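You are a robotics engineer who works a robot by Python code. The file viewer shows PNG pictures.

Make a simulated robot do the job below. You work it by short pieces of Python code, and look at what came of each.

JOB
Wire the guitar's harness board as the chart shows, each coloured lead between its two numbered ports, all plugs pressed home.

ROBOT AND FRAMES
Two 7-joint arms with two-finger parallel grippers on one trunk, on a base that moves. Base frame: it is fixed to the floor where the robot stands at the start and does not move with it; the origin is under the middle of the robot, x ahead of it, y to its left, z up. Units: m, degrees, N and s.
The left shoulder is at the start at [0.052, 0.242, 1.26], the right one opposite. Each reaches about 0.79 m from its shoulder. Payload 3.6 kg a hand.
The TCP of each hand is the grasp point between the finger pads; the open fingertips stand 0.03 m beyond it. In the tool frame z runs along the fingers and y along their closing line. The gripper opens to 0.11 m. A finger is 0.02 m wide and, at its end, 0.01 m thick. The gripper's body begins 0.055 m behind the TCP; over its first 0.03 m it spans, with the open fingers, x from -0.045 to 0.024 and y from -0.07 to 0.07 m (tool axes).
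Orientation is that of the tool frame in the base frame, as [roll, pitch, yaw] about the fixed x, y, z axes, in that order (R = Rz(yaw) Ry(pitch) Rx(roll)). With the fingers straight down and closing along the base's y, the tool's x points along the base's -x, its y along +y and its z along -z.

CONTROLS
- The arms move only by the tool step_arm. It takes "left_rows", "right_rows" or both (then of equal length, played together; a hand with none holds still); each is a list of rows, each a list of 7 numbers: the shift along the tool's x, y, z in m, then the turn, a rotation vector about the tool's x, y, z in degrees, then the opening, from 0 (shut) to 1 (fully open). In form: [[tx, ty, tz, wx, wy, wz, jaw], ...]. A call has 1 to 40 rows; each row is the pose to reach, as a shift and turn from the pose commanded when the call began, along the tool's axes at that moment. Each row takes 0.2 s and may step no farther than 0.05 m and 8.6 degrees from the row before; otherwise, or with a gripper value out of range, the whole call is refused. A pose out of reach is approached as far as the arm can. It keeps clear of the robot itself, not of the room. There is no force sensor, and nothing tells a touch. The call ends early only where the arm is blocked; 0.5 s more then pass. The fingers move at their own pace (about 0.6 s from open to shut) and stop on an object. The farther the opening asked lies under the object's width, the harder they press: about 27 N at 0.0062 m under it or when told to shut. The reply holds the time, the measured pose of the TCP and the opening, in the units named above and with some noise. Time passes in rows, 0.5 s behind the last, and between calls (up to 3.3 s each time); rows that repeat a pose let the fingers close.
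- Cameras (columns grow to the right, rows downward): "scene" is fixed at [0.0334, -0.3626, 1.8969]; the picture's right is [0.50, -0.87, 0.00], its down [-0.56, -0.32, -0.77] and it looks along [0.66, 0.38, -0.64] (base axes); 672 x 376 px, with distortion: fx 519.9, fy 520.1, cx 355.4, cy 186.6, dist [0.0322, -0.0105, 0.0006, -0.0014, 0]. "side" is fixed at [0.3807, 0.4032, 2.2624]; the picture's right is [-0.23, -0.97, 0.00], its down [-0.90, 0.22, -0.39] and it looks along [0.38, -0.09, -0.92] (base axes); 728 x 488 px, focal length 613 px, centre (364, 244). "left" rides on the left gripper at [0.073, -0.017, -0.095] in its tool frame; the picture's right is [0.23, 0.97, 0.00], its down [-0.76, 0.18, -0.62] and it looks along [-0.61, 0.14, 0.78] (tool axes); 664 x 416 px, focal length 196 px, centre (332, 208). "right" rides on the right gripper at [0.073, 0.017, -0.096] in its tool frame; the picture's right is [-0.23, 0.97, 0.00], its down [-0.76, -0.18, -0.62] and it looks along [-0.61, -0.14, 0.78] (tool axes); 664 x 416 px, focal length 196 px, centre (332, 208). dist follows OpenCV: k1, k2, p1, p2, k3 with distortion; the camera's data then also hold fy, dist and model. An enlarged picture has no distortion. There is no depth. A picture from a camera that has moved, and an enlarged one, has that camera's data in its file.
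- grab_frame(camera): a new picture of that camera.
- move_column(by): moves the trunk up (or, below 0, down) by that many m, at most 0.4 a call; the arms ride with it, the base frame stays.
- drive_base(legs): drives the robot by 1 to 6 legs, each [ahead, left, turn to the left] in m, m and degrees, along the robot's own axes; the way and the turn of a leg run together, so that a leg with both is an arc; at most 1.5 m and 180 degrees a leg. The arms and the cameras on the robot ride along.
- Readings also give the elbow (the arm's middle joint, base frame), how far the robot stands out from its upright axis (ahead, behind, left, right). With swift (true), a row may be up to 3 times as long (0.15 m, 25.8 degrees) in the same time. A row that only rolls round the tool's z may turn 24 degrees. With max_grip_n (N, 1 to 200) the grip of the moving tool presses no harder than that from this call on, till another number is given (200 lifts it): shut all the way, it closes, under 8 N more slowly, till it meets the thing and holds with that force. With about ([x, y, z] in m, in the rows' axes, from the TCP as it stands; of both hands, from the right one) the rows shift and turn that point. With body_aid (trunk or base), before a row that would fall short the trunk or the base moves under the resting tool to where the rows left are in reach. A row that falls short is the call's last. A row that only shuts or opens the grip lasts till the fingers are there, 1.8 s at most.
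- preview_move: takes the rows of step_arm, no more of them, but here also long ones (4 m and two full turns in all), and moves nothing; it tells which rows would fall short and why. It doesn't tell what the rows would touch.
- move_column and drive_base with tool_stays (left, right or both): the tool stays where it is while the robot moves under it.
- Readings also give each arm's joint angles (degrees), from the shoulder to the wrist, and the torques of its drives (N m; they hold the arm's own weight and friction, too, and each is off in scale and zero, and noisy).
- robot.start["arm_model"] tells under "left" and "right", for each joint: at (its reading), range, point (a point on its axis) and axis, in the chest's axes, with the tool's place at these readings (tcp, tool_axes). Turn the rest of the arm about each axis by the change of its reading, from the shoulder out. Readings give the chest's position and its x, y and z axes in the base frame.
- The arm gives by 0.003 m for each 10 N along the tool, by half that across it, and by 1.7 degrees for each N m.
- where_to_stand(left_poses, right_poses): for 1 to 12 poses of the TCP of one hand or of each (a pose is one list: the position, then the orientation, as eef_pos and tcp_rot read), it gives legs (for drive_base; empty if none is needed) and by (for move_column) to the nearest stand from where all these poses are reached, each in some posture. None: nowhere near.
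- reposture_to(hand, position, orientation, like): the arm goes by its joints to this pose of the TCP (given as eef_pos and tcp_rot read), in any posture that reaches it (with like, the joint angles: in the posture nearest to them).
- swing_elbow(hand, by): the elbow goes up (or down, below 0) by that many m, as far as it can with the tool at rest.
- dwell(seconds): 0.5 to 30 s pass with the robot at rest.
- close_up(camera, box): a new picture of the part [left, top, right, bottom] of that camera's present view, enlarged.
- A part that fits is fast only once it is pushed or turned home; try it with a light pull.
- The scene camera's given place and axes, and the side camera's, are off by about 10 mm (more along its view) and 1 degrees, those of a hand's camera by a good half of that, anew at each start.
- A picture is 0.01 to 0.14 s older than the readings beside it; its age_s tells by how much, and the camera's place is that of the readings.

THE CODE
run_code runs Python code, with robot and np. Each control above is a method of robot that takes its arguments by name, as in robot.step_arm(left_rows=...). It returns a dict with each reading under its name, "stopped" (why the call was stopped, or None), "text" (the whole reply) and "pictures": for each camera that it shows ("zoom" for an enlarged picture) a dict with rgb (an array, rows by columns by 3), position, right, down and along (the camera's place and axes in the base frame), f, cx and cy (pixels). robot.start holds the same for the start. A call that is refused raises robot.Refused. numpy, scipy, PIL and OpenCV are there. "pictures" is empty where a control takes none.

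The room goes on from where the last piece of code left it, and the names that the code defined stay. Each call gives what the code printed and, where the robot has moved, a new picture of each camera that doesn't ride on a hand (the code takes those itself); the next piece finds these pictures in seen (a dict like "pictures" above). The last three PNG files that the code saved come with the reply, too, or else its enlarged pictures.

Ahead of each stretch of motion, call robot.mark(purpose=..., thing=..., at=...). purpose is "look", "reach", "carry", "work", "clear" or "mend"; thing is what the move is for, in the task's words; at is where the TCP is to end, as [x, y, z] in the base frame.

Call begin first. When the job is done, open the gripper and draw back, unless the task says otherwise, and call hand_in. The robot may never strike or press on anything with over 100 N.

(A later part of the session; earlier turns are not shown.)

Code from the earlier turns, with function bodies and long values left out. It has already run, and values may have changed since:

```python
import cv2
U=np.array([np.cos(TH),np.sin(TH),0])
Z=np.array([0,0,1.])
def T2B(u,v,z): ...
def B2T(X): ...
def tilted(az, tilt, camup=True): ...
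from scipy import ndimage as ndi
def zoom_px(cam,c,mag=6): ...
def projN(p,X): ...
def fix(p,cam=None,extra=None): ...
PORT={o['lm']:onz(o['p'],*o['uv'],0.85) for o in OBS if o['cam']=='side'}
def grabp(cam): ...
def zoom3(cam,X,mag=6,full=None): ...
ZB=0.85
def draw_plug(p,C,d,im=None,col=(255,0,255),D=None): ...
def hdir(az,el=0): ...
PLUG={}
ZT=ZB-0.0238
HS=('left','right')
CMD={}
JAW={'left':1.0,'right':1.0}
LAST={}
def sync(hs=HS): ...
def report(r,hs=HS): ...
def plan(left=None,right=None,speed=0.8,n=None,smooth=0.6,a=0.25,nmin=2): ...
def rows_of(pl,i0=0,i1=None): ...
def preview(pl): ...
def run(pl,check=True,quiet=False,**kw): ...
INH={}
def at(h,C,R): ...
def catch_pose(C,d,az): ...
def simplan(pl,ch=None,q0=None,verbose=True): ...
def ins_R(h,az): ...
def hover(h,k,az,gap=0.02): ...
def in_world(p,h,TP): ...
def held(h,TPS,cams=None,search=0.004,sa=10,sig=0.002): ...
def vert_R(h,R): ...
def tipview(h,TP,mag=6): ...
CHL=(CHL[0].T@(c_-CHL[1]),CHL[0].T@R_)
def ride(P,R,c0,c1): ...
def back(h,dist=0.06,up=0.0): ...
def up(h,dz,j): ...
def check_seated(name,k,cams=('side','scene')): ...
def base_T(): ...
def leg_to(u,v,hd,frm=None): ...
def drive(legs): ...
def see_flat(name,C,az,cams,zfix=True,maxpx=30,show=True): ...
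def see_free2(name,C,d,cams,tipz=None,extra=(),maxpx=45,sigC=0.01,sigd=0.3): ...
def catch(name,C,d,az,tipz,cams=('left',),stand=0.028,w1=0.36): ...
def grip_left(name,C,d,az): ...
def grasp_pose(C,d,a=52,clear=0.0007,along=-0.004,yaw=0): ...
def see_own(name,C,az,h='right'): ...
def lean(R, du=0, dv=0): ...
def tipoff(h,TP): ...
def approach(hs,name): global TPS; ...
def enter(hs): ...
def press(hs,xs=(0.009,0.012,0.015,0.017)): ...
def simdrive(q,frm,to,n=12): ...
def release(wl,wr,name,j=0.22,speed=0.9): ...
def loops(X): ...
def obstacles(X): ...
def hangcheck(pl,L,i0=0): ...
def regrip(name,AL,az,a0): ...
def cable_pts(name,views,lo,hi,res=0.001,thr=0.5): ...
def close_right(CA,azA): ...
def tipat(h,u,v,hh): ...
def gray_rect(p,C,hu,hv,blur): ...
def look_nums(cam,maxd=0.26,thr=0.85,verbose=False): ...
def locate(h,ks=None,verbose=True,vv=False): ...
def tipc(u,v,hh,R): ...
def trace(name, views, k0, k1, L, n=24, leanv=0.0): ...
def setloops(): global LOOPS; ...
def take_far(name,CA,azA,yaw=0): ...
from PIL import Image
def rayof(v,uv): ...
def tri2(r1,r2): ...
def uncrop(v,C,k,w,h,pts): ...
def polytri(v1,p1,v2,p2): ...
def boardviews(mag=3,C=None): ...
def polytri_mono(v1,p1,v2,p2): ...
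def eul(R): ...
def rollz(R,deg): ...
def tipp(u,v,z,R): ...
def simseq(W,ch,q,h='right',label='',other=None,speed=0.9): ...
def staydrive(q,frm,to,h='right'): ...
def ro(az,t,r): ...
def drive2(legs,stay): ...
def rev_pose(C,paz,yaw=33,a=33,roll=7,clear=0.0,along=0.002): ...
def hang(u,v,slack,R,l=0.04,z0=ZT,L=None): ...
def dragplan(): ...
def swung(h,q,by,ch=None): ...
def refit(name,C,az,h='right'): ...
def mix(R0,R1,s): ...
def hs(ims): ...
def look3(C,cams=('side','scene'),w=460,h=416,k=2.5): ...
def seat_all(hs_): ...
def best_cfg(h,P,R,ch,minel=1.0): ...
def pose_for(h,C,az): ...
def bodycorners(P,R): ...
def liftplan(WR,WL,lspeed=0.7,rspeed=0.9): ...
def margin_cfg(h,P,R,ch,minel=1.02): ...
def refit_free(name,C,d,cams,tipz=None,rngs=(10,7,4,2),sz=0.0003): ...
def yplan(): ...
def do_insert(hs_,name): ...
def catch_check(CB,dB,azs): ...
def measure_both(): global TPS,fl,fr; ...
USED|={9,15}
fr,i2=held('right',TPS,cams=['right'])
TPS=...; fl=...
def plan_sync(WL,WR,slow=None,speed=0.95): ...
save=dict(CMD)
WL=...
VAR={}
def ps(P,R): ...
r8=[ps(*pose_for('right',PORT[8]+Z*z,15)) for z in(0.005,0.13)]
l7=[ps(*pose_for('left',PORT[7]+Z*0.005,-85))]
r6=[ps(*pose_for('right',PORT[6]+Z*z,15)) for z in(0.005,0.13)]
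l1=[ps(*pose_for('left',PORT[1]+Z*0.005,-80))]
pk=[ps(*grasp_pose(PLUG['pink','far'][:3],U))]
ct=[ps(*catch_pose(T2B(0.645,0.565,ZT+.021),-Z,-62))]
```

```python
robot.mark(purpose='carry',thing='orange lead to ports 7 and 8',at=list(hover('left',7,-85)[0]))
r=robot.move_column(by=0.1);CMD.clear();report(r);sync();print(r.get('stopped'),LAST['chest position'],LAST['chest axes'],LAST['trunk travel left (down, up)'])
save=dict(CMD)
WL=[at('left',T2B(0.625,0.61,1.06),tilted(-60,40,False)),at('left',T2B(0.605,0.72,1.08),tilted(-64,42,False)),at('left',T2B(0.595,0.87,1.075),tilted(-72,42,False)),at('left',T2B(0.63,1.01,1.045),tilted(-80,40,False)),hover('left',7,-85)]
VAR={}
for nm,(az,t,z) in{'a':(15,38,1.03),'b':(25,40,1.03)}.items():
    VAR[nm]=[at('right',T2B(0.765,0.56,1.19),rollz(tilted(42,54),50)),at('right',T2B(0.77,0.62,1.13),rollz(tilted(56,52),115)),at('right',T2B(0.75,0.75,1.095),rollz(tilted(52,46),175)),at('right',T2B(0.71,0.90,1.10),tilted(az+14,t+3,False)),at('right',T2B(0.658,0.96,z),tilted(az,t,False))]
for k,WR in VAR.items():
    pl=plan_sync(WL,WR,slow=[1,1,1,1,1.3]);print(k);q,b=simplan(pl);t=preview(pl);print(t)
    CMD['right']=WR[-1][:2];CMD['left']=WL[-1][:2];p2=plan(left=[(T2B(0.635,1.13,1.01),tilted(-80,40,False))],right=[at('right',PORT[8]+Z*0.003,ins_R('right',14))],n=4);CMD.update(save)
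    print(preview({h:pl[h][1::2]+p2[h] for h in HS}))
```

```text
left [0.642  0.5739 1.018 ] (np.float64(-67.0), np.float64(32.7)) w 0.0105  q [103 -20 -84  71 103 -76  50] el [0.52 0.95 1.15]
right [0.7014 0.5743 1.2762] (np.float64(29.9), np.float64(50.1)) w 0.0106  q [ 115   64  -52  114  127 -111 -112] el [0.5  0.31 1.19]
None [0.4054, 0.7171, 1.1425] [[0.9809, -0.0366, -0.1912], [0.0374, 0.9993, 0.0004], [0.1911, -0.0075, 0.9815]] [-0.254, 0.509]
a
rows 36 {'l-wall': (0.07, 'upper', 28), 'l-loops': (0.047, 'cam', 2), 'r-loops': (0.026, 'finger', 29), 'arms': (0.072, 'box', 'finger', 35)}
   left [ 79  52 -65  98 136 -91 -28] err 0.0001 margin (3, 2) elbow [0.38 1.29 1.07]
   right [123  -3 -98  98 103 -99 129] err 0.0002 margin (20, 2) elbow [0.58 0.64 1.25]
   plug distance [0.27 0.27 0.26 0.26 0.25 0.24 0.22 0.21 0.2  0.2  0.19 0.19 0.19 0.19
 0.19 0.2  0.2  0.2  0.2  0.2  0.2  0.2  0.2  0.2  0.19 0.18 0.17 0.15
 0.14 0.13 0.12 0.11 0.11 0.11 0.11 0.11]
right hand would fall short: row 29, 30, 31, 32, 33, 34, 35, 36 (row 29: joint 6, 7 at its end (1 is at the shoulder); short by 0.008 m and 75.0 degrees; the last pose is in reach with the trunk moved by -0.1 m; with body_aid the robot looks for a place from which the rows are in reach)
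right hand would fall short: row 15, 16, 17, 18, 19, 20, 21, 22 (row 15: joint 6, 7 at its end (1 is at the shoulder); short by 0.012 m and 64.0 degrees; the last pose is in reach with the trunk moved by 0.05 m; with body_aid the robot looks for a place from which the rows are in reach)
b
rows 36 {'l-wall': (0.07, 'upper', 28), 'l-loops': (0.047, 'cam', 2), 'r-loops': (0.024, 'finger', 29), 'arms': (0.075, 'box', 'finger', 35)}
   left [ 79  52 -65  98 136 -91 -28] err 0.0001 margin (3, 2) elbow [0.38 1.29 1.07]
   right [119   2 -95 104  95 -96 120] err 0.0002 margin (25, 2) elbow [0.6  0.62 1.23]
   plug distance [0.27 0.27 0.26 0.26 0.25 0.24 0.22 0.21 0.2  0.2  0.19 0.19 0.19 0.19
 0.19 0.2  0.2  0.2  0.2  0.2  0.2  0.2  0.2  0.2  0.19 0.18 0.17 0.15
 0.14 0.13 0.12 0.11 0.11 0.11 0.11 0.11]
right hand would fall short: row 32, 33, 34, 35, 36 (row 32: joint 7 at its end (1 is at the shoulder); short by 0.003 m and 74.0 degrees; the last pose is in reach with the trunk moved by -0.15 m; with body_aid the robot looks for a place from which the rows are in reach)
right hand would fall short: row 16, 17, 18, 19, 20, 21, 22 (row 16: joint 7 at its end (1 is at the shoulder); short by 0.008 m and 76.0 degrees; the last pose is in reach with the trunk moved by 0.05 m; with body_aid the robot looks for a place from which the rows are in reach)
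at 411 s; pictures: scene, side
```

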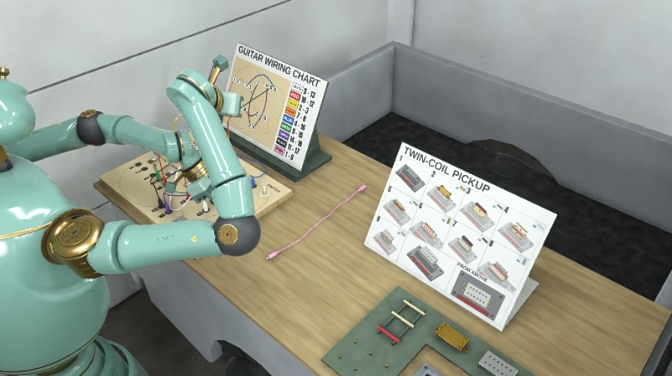

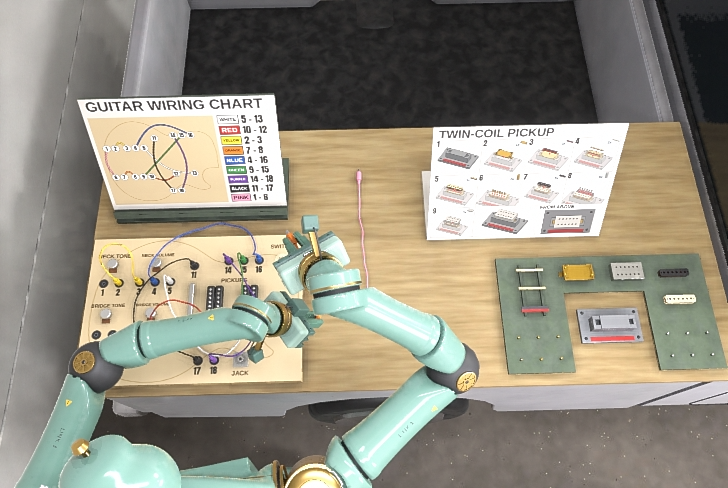

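```python
_rows_old=rows_of
def rows_of(pl,*a,**k):
    o=_rows_old(pl,*a,**k)
    for key,rows in o.items():
        prev=np.zeros(3)
        for row in rows:
            w=np.array(row[3:6]);n=np.linalg.norm(w)
            if n>90:
                alt=w/n*(n-360)
                if np.linalg.norm(alt-prev)<np.linalg.norm(w-prev):w=alt
            row[3:6]=[float(x) for x in w];prev=w
    return o
for k,WR in VAR.items():
    pl=plan_sync(WL,WR,slow=[1,1,1,1,1.3]);print(k,np.round([np.linalg.norm(x[3:6]) for x in rows_of(pl)['right_rows']][-10:]));t=preview(pl);print(t)
    CMD['right']=WR[-1][:2];CMD['left']=WL[-1][:2];p2=plan(left=[(T2B(0.635,1.13,1.01),tilted(-80,40,False))],right=[at('right',PORT[8]+Z*0.003,ins_R('right',14))],n=4);CMD.update(save)
    print(preview({h:pl[h][1::2]+p2[h] for h in HS}))
```

```text
a [172. 177. 182. 185. 187. 189. 190. 190. 191. 191.]
every row is in reach
every row is in reach
b [168. 172. 175. 178. 180. 182. 183. 183. 183. 184.]
every row is in reach
every row is in reach
at 411 s; pictures: scene, side
```

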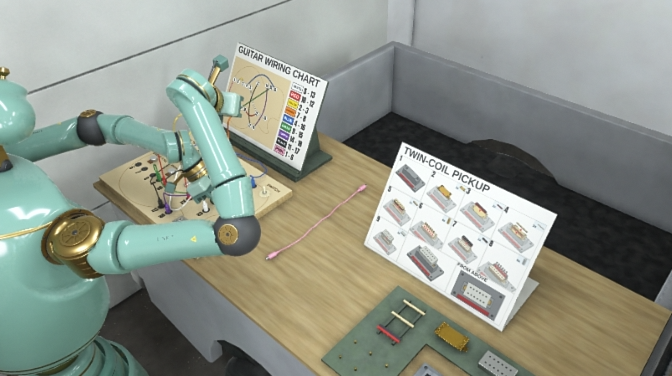

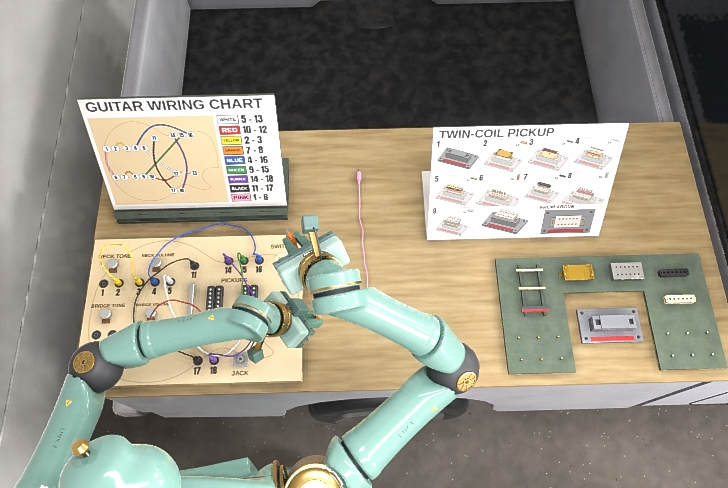

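```python
def maxstep(pl):return {k:(round(float(np.linalg.norm(np.diff(np.vstack([np.zeros(7),v])[:,:3],axis=0),axis=1).max()),3),round(float(np.linalg.norm(np.diff(np.vstack([np.zeros(7),v])[:,3:6],axis=0),axis=1).max()),1)) for k,v in rows_of(pl,0,40).items()}
WR=VAR['a'];pl=plan_sync(WL,WR,slow=[1,1,1,1,1.3]);print(maxstep(pl))
robot.mark(purpose='carry',thing='orange lead to ports 7 and 8',at=list(WL[-1][0]))
r=run(pl)
if r:
    TG={'left':7,'right':8};measure_both()
```

```text
{'left_rows': (0.041, 2.3), 'right_rows': (0.046, 9.5)}
left [0.6488 1.0458 0.9649] (np.float64(-85.1), np.float64(38.4)) w 0.0105 dev [-1.1 -0.2  1.3] mm 0.16 deg q [ 78  52 -62  98 136 -93 -26] el [0.38 1.29 1.07]
right [0.6397 0.9546 1.0556] (np.float64(14.9), np.float64(38.4)) w 0.0106 dev [ 1.7 -0.   1.6] mm 0.57 deg q [123  -3 -98  98 103 -99 130] el [0.58 0.64 1.25]
left marks p1 p6 p7 p8 1 2 3 6 7 8 9 | maxres 1.0 vs cmd [ 0.41 -0.06  2.53]
right marks p1 p6 p7 p8 | maxres 0.9 vs cmd [ 1.   -0.27  0.33]
left held: own view [0.12 0.18] 39.4 all [-0.12  1.29] 40.1 c [-2.8  0.  29.1] ['left', 'right'] [63, 36] rms 0.72 sd [0.08 0.05] 0.3
right held: own view [ 0.15 -0.66] 36.2 all [0.17 0.76] 37.7 c [-1.8 -0.1 32.4] ['right', 'side'] [51, 22] rms 0.55 sd [0.11 0.21] 0.8
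at 419 s; pictures: scene, side, a.png, b.png, c.png
```

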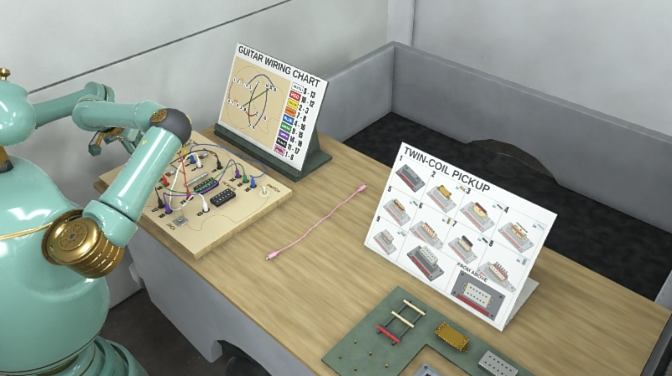

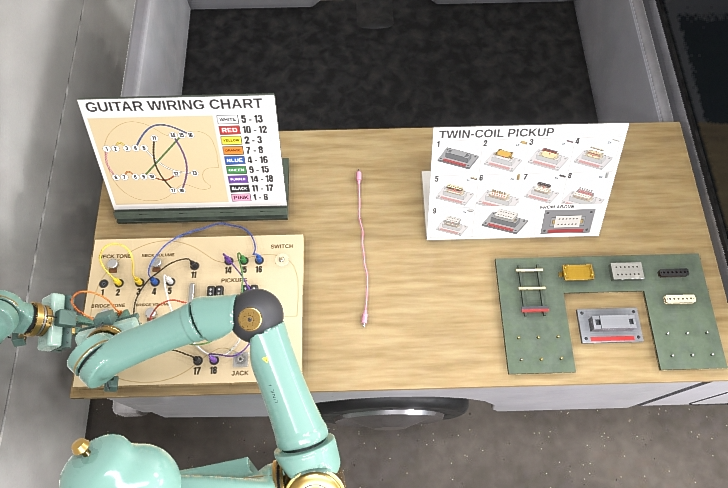

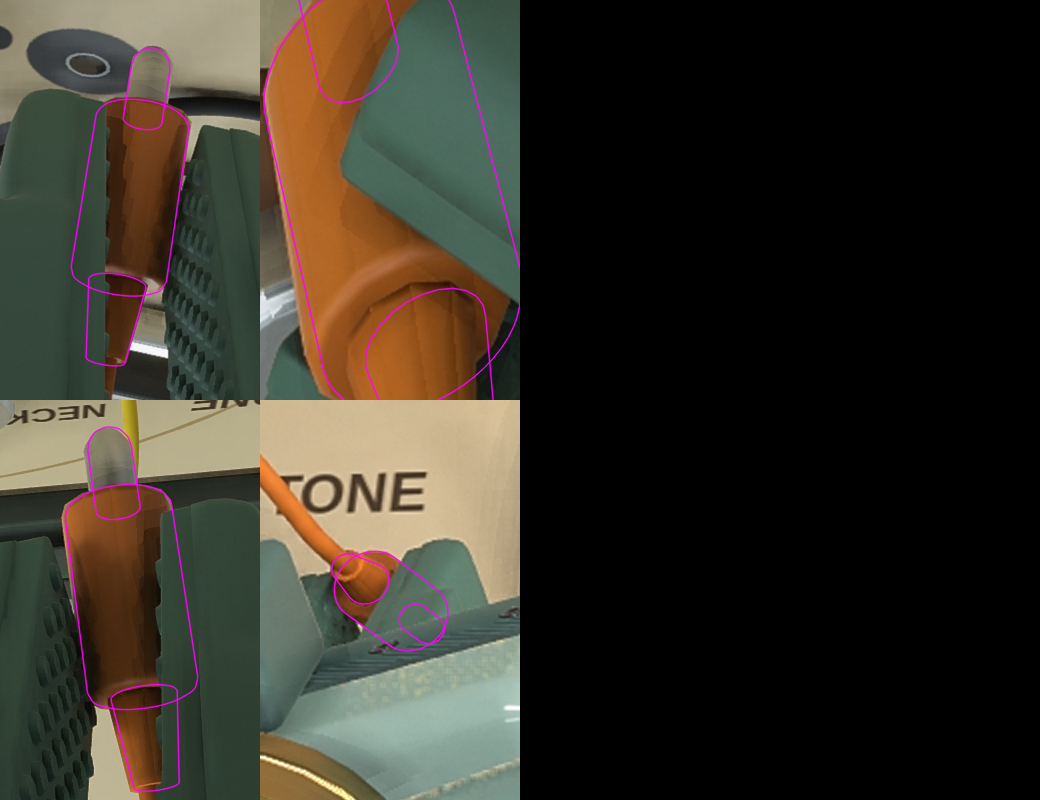

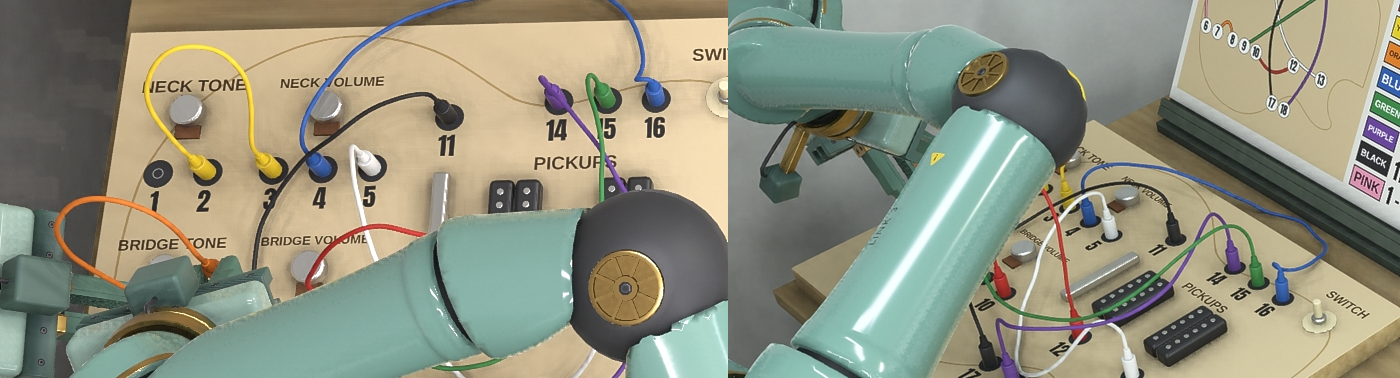

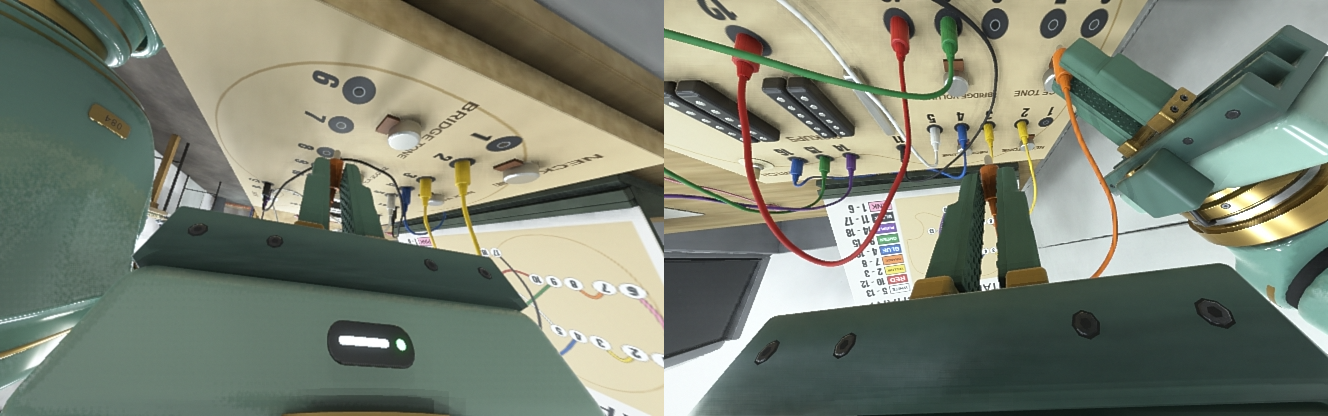

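```python
INH['left']=((fl[0]*0.6+INH['left'][0]*0.4),np.array([np.sin(np.radians(39.5)),0,np.cos(np.radians(39.5))]));INH['right']=((fr[0]+INH['right'][0])/2,fr[1])
ims=do_insert(['left'],'orange')
Image.fromarray(hs(ims)).save('a.png')
```

```text
left marks p1 p6 p7 1 2 3 6 7 8 | maxres 0.5 vs cmd [ 0.25 -0.46  1.16]
left tip vs port [ 0.16 -0.36  3.11] lean [-0.1  0.1]
left marks p1 p6 p7 1 2 3 6 7 8 | maxres 0.6 vs cmd [-0.11  0.21  2.37]
left tip vs port [ 0.04 -0.15 -3.44] lean [ 0.3 -0.5]
left marks p1 p6 1 2 3 6 | maxres 0.6 vs cmd [-0.19  0.5   8.19]
left tip vs port [ 0.15 -0.13 -9.48] lean [ 0.5 -0.9]
left marks p1 p6 1 2 3 6 | maxres 0.3 vs cmd [-0.06  0.19 -1.4 ]
left tip vs port [-0.02  0.19 -9.2 ] lean [ 0.1 -0. ]
at 422 s; pictures: scene, side, a.png
```

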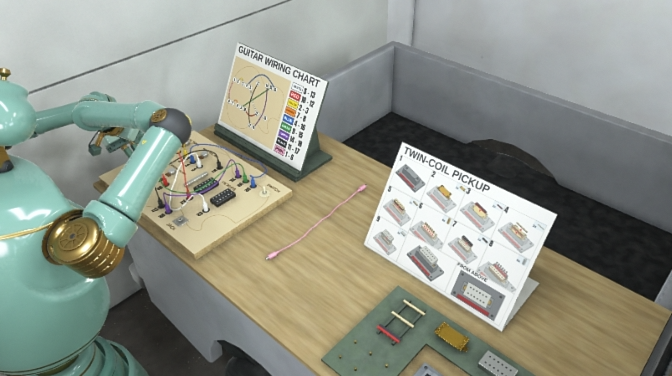

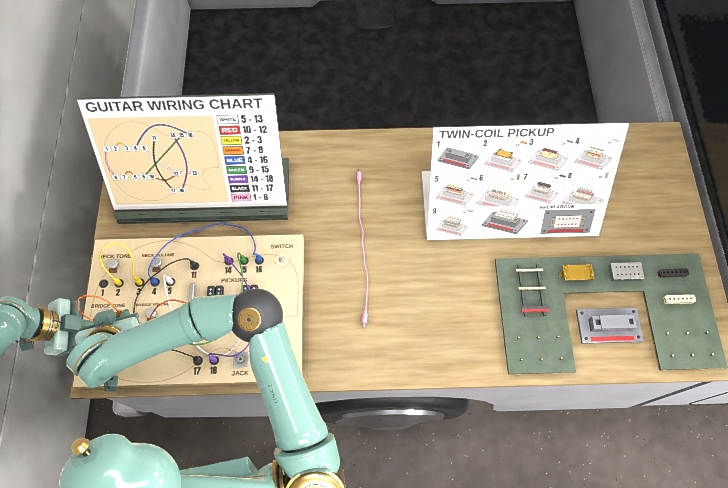

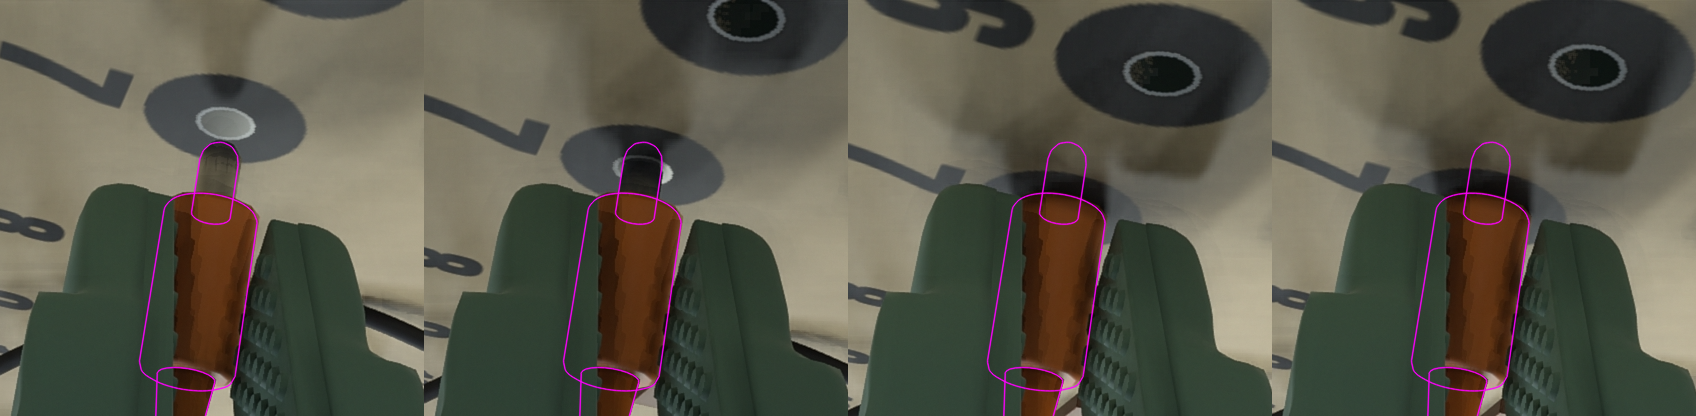

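```python
import inspect
TPS['left']=locate('left')
im=tipview('left',TPS['left'])
print(INH['left'])
BV=boardviews(4.5,T2B(0.66,1.02,0.95));Image.fromarray(hs([BV[0]['rgb'],BV[1]['rgb']])).save('b.png')
Image.fromarray(np.hstack([grabp('left')['rgb'],grabp('right')['rgb']])).save('c.png')
Image.fromarray(im).save('a.png')
```

```text
left marks p1 p6 1 2 3 6 | maxres 0.3 vs cmd [-0.06  0.19 -1.4 ]
left tip vs port [-0.02  0.19 -9.19] lean [ 0.1 -0. ]
(array([-0.0025,  0.    ,  0.0287]), array([0.6361, 0.    , 0.7716]))
at 422 s; pictures: b.png, c.png, a.png
```

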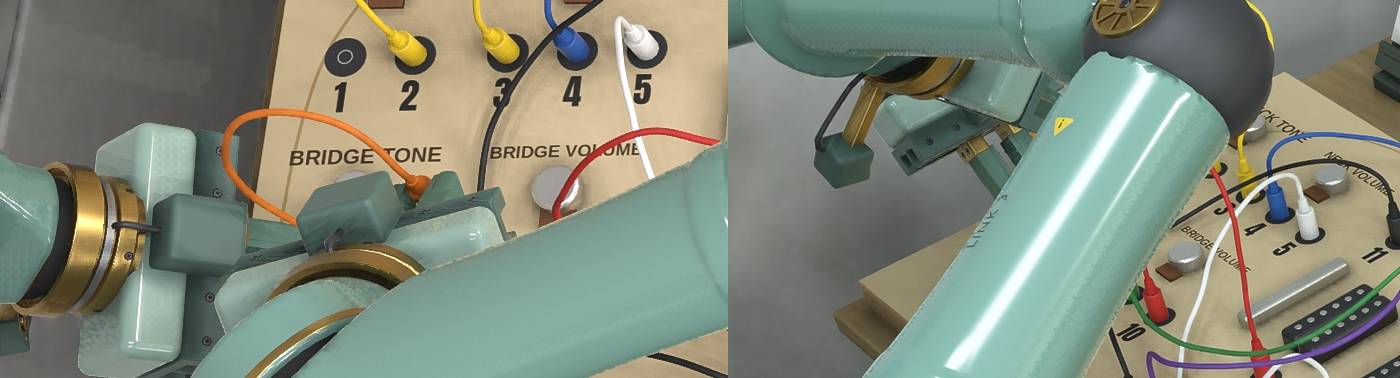

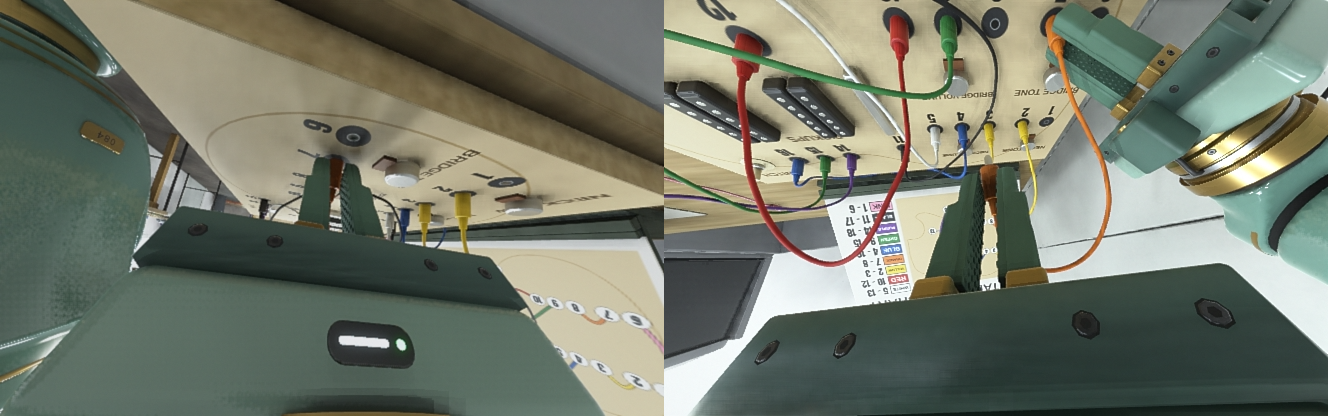

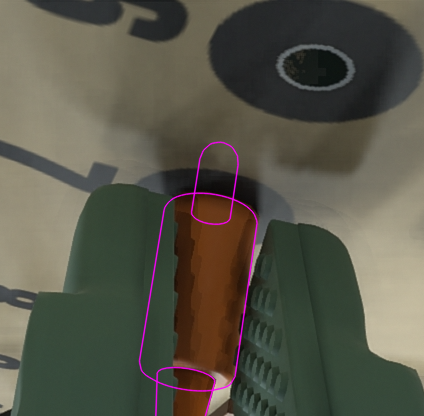

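```python
TPS['right']=locate('right')
full=in_world(grabp('right'),'right',TPS['right']);C=PORT[7]+Z*0.011
v=in_world(zoom_px('right',projN(full,C),6),'right',TPS['right'])
im=draw_plug(v,C,-Z)
Image.fromarray(np.hstack([v['rgb'],im])).save('a.png')
print(np.round(B2T(TPS['right'][0]),4),np.round(B2T(CMD['right'][0]),4))
```

```text
right marks p1 p8 | maxres 0.3 vs cmd [ 1.82  0.01 -0.01]
[0.6398 0.9546 1.0539] [0.638  0.9546 1.0539]
at 422 s; pictures: a.png
```

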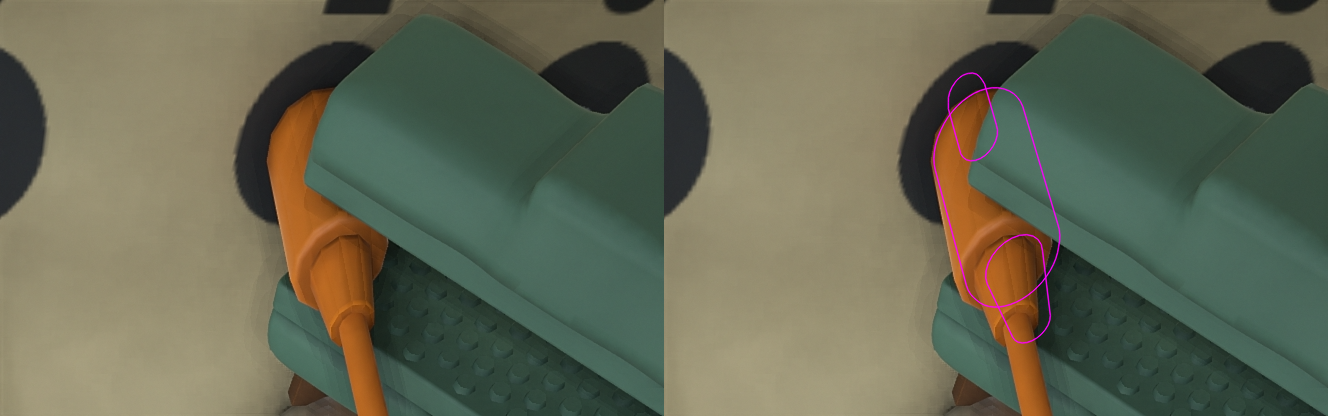

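```python
USED|={7}
oldL=CMD['left'];oldR=CMD['right']
JAW['left']=0.19;CMD['left']=(CMD['left'][0]-Z*0.001,CMD['left'][1])
CMD['right']=TPS['right']
wl=[back('left',0.03),(T2B(0.635,1.13,1.01),tilted(-80,40,False))]
wr=[at('right',T2B(0.651,0.984,0.99),ins_R('right',14)),hover('right',8,14)]
pL=plan(left=wl,speed=0.8)['left'];pR=plan(right=wr,speed=0.6)['right']
pL=[(*CMD['left'],0.19)]*2+pL
pR=[(*CMD['right'],0.)]*4+pR
n=max(len(pL),len(pR));pL+= [pL[-1]]*(n-len(pL));pR+=[pR[-1]]*(n-len(pR))
CMD['left']=oldL
pl={'left':pL,'right':pR}
print(n,preview(pl))
for a,b in zip(pL,pR):print(np.round(B2T(a[0]),3),np.round(B2T(b[0]),3))
```

```text
9 every row is in reach
[0.65  1.047 0.935] [0.64  0.955 1.054]
[0.65  1.047 0.935] [0.64  0.955 1.054]
[0.648 1.06  0.949] [0.64  0.955 1.054]
[0.644 1.087 0.975] [0.64  0.955 1.054]
[0.638 1.115 0.998] [0.638 0.96  1.046]
[0.635 1.13  1.01 ] [0.634 0.971 1.024]
[0.635 1.13  1.01 ] [0.631 0.977 1.001]
[0.635 1.13  1.01 ] [0.631 0.975 0.977]
[0.635 1.13  1.01 ] [0.631 0.974 0.967]
at 422 s; pictures: scene, side
```

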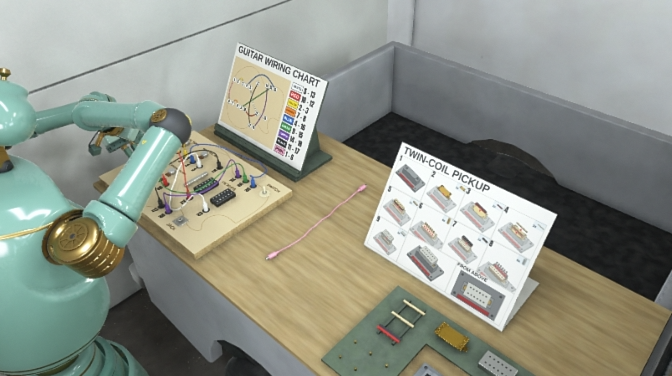

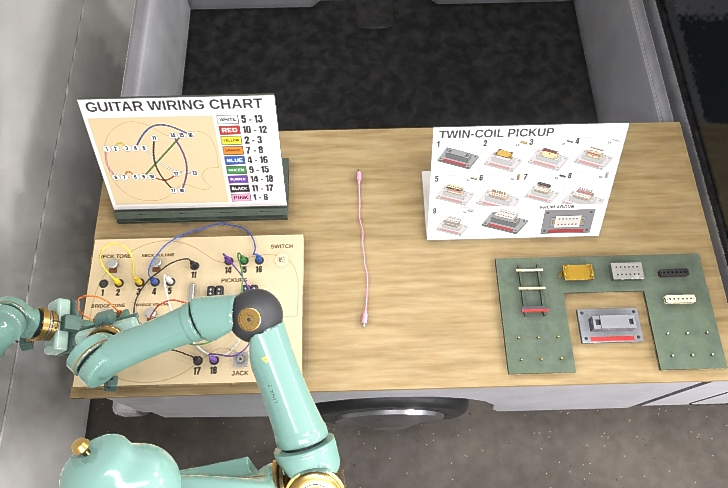

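```python
simplan(pl)
robot.mark(purpose='carry',thing='orange lead: second plug to port 8 (left hand lets go of plug 7)',at=list(pR[-1][0]))
r=run(pl)
TPS={h:locate(h) for h in HS}
fr,i2=held('right',TPS)
Image.fromarray(np.hstack(i2)).save('a.png')
BV=boardviews(4.5,T2B(0.66,1.0,0.95));Image.fromarray(hs([BV[0]['rgb'],BV[1]['rgb']])).save('b.png')
Image.fromarray(np.hstack([grabp('left')['rgb'],grabp('right')['rgb']])).save('c.png')
```

```text
rows 9 {'l-wall': (0.052, 'upper', 5), 'l-loops': (0.036, 'finger', 1), 'r-loops': (0.0, 'finger', 8), 'arms': (0.077, 'box', 'finger', 1)}
   left [ 81  62 -59  95 146 -99 -28] err 0.0 margin (18, 5) elbow [0.34 1.32 1.09]
   right [ 114   -9 -105   95   93  -96  135] err 0.0002 margin (14, 2) elbow [0.59 0.68 1.2 ]
   plug distance [0.13 0.13 0.13 0.13 0.14 0.13 0.13 0.14 0.14]
left [0.6351 1.1316 1.0111] (np.float64(-80.1), np.float64(40.1)) w 0.0202 dev [0.1 1.6 1.1] mm 0.16 deg q [  81   62  -58   94  147 -100  -28] el [0.34 1.32 1.09]
right [0.6293 0.9748 0.9685] (np.float64(14.0), np.float64(37.8)) w 0.0106 dev [-1.8  0.4  1.3] mm 0.19 deg q [ 115   -9 -105   95   93  -95  135] el [0.59 0.68 1.2 ]
left marks p1 p6 p8 6 | maxres 0.4 vs cmd [0.8  1.87 1.44]
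right marks p1 p6 p8 1 2 4 5 6 7 8 9 10 | maxres 0.3 vs cmd [-1.3  -0.28  0.73]
right held: own view [-0.02 -0.82] 36.9 all [0.06 0.22] 37.4 c [-1.8 -0.1 32.2] ['right', 'side'] [61, 22] rms 0.82 sd [0.1  0.19] 0.7
at 425 s; pictures: scene, side, a.png, b.png, c.png
```

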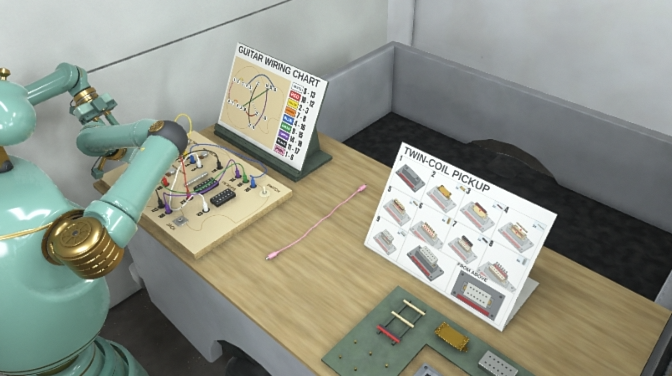

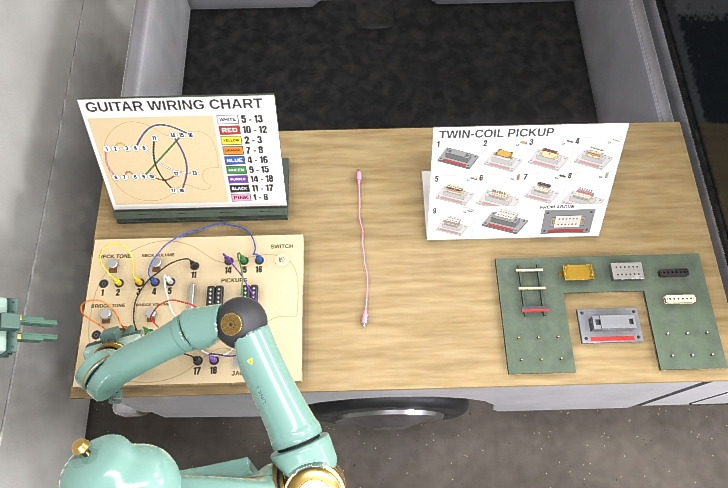

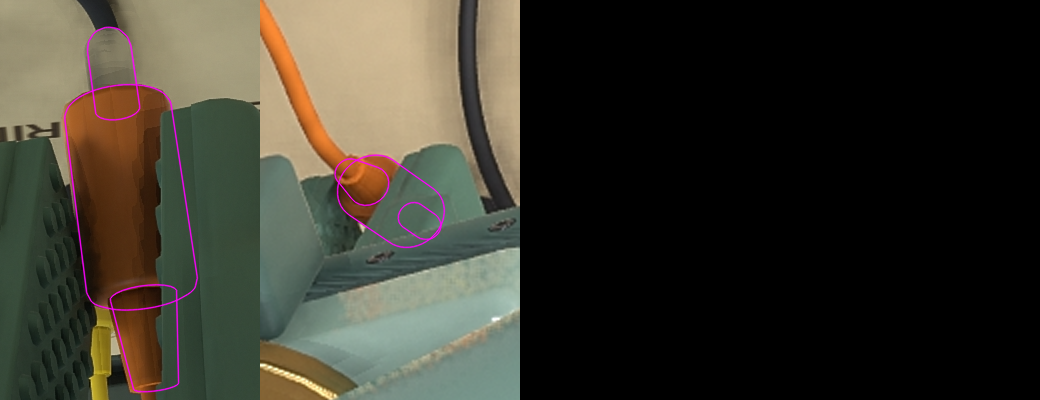

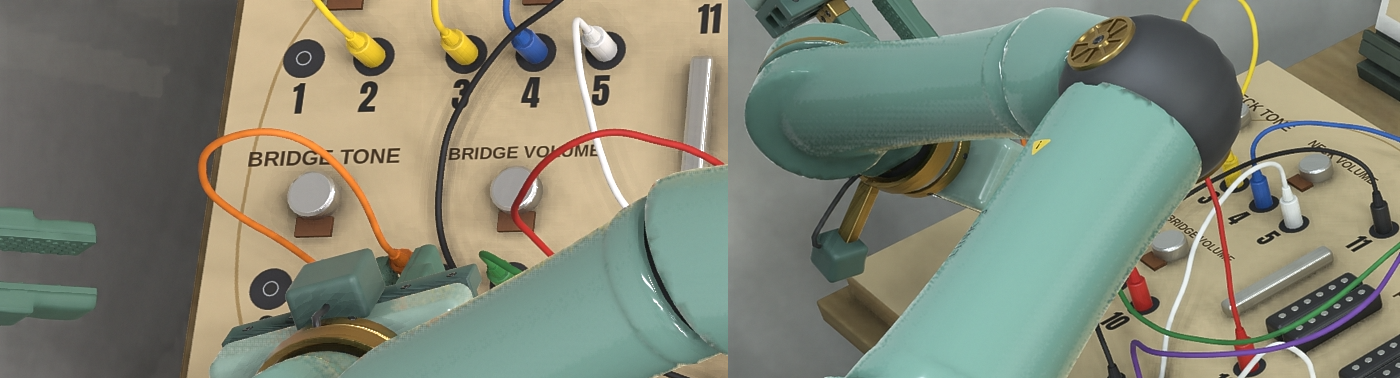

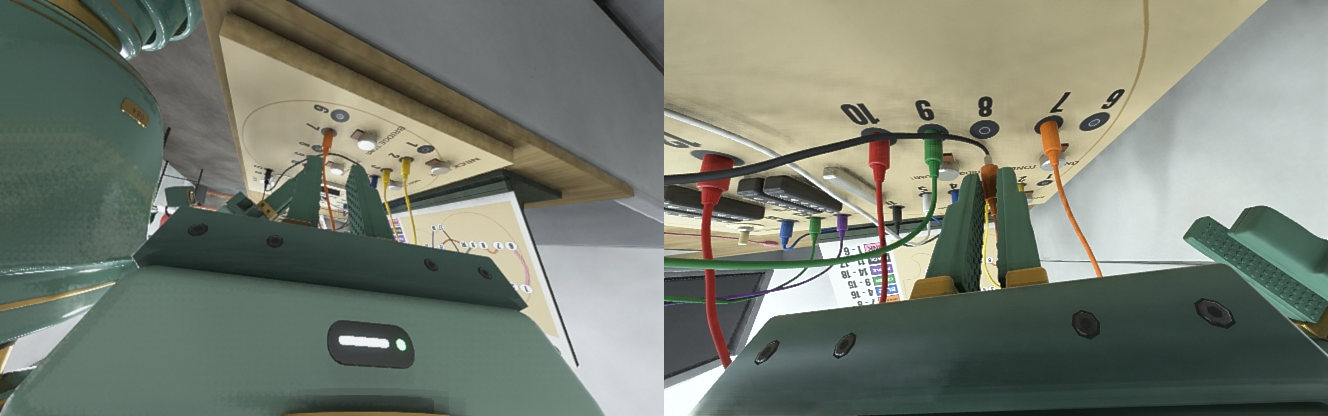

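```python
INH['right']=fr
ims=[]
for h in HS:
    full=in_world(grabp(h),h,TPS[h]);C=PORT[8]+Z*0.008
    v=in_world(zoom_px(h,projN(full,C),5 if h=='right' else 6),h,TPS[h])
    im=draw_plug(v,PORT[8]+Z*0.011,-Z);ims.append(im)
    print(h,np.round(B2T(v['position']),3))
Image.fromarray(np.hstack(ims)).save('a.png')
```

```text
left [0.597 1.244 1.046]
right [0.53  0.967 0.991]
at 425 s; pictures: a.png
```

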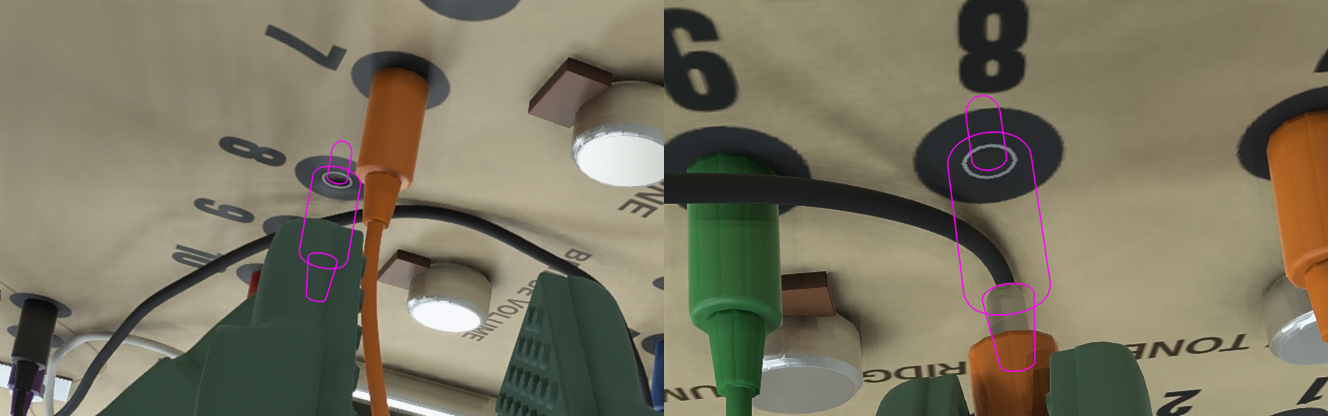

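```python
vs={}
for h in HS:
    full=in_world(grabp(h),h,TPS[h]);C=PORT[8]+Z*0.008
    vs[h]=in_world(zoom_px(h,projN(full,C),5 if h=='right' else 6),h,TPS[h])
def rayv(v,uv):
    d=v['along']+v['right']*(uv[0]-v['cx'])/v['f']+v['down']*(uv[1]-v['cy'])/v['f'];return d/np.linalg.norm(d)
pr=np.array([(670,187),(720,188),(780,190),(820,193),(860,198),(900,206),(930,215),(955,229),(975,245),(990,261),(1000,277)],float)-[664,0]
plx=np.array([(110,355),(140,315),(170,290),(200,270),(240,250),(280,232),(330,218),(400,211),(450,217),(500,235),(550,258),(590,280)],float)
t=np.linspace(0,len(plx)-1,300);pld=np.stack([np.interp(t,np.arange(len(plx)),plx[:,k]) for k in(0,1)],1)
for p in pr:
    o=vs['right']['position'];d=rayv(vs['right'],p);X=o+d*np.linspace(0.08,0.25,400)[:,None];X=X[X[:,2]>ZB]
    uv=projN(vs['left'],X);D=np.linalg.norm(uv[:,None]-pld[None],axis=-1).min(1);i=D.argmin()
    print(p,np.round(B2T(X[i]-PORT[8])*1000,1),round(D[i],1))
P,R=at('right',PORT[8]+Z*0.011,vert_R('right',TPS['right'][1]))
for x in(-0.01,0.01):
  for y in(-0.0153,-0.0053,0.0053,0.0153):print(x,y,np.round(B2T(P+R@np.array([x,y,0.03])-PORT[8])*1000,1))
```

```text
[  6. 187.] [-27.  -37.3  20.4] 0.5
[ 56. 188.] [-25.3 -32.5  19.7] 0.5
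[116. 190.] [-20.  -26.8  16.7] 0.1
[156. 193.] [-17.2 -22.5  15.6] 0.1
[196. 198.] [-14.7 -18.   14.9] 0.3
[236. 206.] [  5.2 -13.4   3. ] 0.5
[266. 215.] [ 5.7 -9.2  4.5] 0.1
[291. 229.] [10.7 -5.6  3.9] 0.3
[311. 245.] [18.8 -2.3  1.9] 0.1
[326. 261.] [-30.6  -4.5  34.5] 0.4
[336. 277.] [29.4  2.   1.8] 0.2
-0.01 -0.0153 [  8.7 -13.5  17.8]
-0.01 -0.0053 [ 6.3 -3.8 17.8]
-0.01 0.0053 [ 3.7  6.5 17.8]
-0.01 0.0153 [ 1.3 16.2 17.8]
0.01 -0.0153 [ -6.7 -17.4   5.6]
0.01 -0.0053 [-9.1 -7.7  5.6]
0.01 0.0053 [-11.7   2.6   5.6]
0.01 0.0153 [-14.1  12.3   5.6]
at 425 s; pictures: 3033_zoom.png, 3035_zoom.png
```

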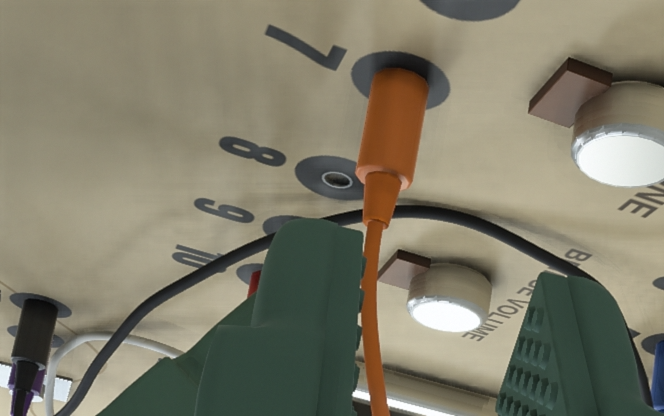

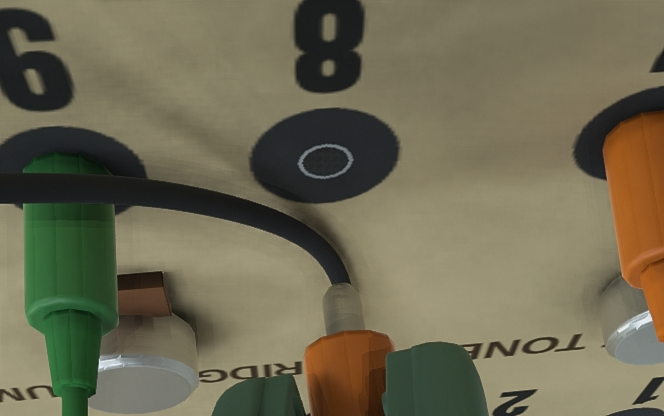

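```python
vside=fix(zoom3('side',PORT[8]+U*0.03+Z*0.005))
im=vside['rgb'].copy()
g=cv2.cvtColor(im,cv2.COLOR_RGB2GRAY)
for p in pr:
    o=vs['right']['position'];d=rayv(vs['right'],p);X=o+d*np.linspace(0.08,0.25,400)[:,None];X=X[X[:,2]>ZB]
    uv=projN(vside,X)
    cv2.polylines(im,[np.round(uv).astype(np.int32)],False,(255,0,0),1,cv2.LINE_AA)
    gv=ndi.map_coordinates(cv2.GaussianBlur(g,(0,0),2).astype(float),[uv[:,1],uv[:,0]],order=1,mode='nearest')
    i=gv.argmin();print(p,np.round(B2T(X[i]-PORT[8])*1000,1),round(gv[i]))
uv=projN(vside,PORT[8]);cv2.circle(im,tuple(np.round(uv).astype(int)),3,(255,0,255),-1)
Image.fromarray(im).save('a.png')
# cable width in right view
gr=cv2.cvtColor(vs['right']['rgb'],cv2.COLOR_RGB2GRAY)
for x in(6,156,196,236):
    col=gr[150:250,x];print(x,np.where(col<60)[0][[0,-1]]+150)
```

```text
[  6. 187.] [ -2.4 -43.9   2.5] 135
[ 56. 188.] [ -0.7 -37.6   2. ] 131
[116. 190.] [  2.4 -30.    0.8] 93
[156. 193.] [  4.7 -24.7   0.1] 75
[196. 198.] [ -3.1 -18.6   6.9] 112
[236. 206.] [  0.6 -13.4   6.1] 89
[266. 215.] [ 3.5 -9.3  5.9] 77
[291. 229.] [ 9.7 -5.6  4.6] 43
[311. 245.] [15.6 -2.5  3.9] 48
[326. 261.] [21.9  0.   3.1] 50
[336. 277.] [26.8  1.8  3.3] 55
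6 [150 203]
156 [180 207]
196 [187 213]
236 [197 221]
at 425 s; pictures: a.png
```

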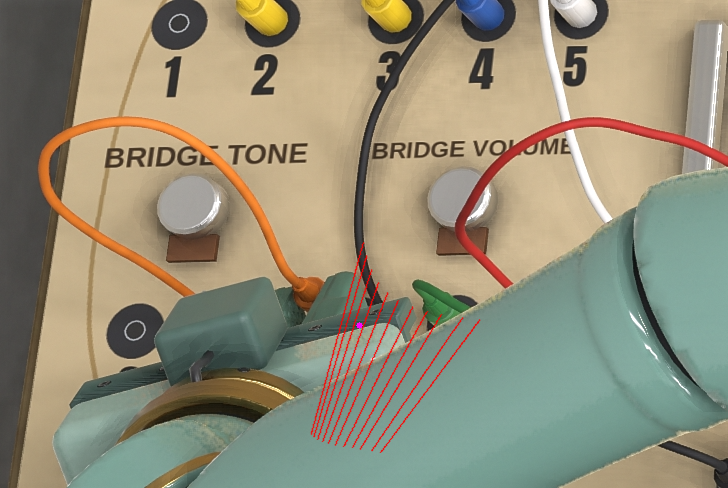

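```python
ims=do_insert(['right'],'orange')
print(np.round(B2T(TPS['right'][0]-CMD['right'][0])*1000,2))
Image.fromarray(np.hstack(ims)).save('a.png')
```

```text
right marks p6 p8 6 7 8 9 10 | maxres 0.8 vs cmd [0.72 0.77 0.09]
right tip vs port [0.62 0.44 2.  ] lean [-0.1 -0.4]
right marks p1 p6 p8 5 6 7 8 9 10 | maxres 0.5 vs cmd [ 0.75 -0.47  1.67]
right tip vs port [ 0.95  0.13 -4.17] lean [0.3 0.7]
right marks p1 p6 5 6 7 8 9 10 | maxres 0.3 vs cmd [ 0.12 -0.38  7.32]
right tip vs port [  0.93   0.21 -10.23] lean [1.  0.7]
right marks p1 p6 5 6 7 8 9 10 | maxres 0.9 vs cmd [ 0.65 -0.21 -2.5 ]
right tip vs port [  0.79   0.15 -10.19] lean [0.2 0.4]
[ 0.65 -0.21 -2.5 ]
at 429 s; pictures: scene, side, a.png
```

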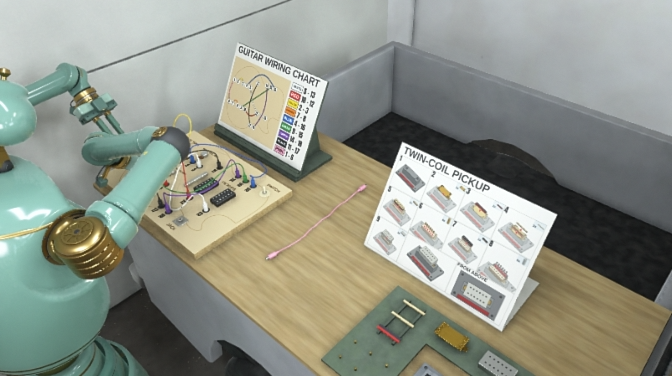

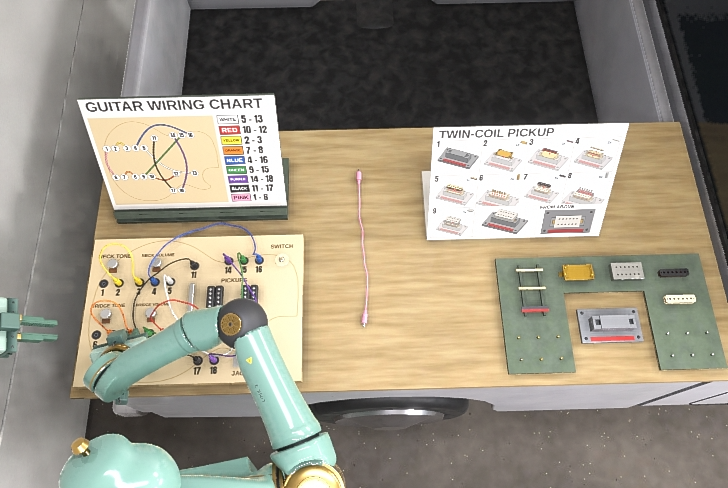

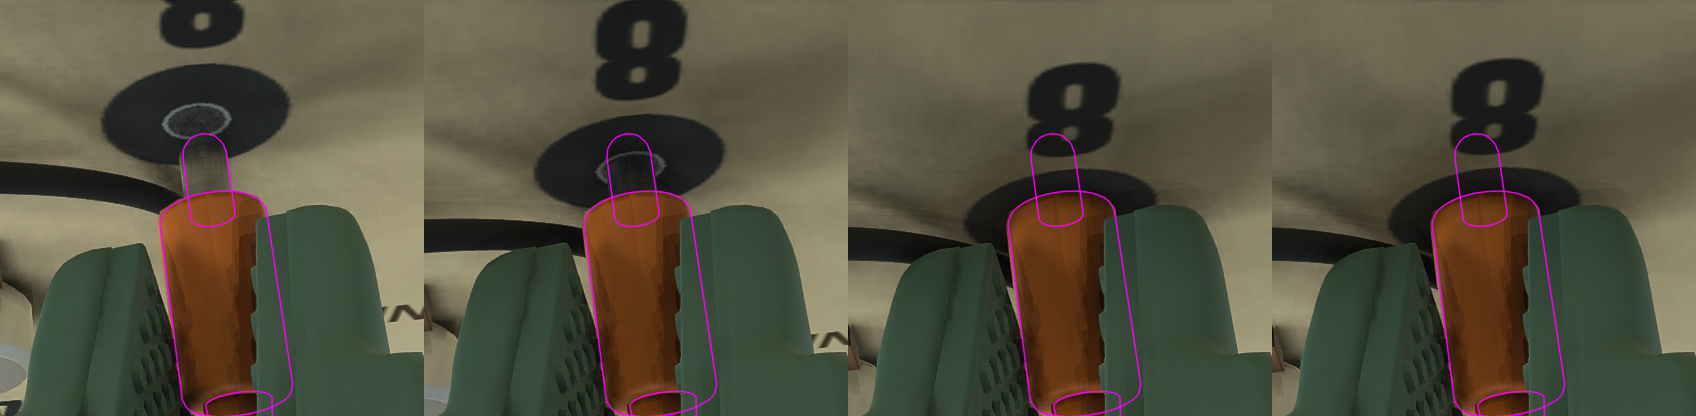

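```python
USED|={8}
print(PLUG['pink','far'],PLUG['pink','near'])
```

```text
[ 1.1242  0.2328  0.8841 -0.001 ] [0.7604 0.3111 0.8841 3.1414]
at 429 s; pictures: none, as the robot has not moved
```

```python
Cf,azf,i1=see_flat('pink',T2B(1.05,0.462,ZT+.006),np.arctan2(U[1],U[0])*0+PLUG['pink','far'][3],['side','scene'])
Cn,azn,i2=see_flat('pink',T2B(0.676,0.456,ZT+.006),PLUG['pink','near'][3],['side','scene'])
Image.fromarray(np.hstack(i1+i2)).save('a.png')
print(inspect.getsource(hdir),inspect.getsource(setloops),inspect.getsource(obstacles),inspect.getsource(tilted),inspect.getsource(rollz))
print(np.linalg.norm(Cf-Cn))
```

```text
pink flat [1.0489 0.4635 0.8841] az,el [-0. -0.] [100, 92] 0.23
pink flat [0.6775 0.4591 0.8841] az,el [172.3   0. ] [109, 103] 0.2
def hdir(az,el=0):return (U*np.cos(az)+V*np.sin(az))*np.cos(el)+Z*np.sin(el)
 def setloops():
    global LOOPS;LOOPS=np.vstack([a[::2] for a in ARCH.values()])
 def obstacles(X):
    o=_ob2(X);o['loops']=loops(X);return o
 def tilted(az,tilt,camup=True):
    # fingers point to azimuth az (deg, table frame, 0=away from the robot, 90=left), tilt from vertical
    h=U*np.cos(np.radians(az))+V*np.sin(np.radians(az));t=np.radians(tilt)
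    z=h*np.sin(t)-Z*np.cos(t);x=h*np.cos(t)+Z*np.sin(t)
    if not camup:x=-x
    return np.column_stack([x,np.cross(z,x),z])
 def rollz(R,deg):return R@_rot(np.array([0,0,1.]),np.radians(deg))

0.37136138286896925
at 429 s; pictures: a.png
```

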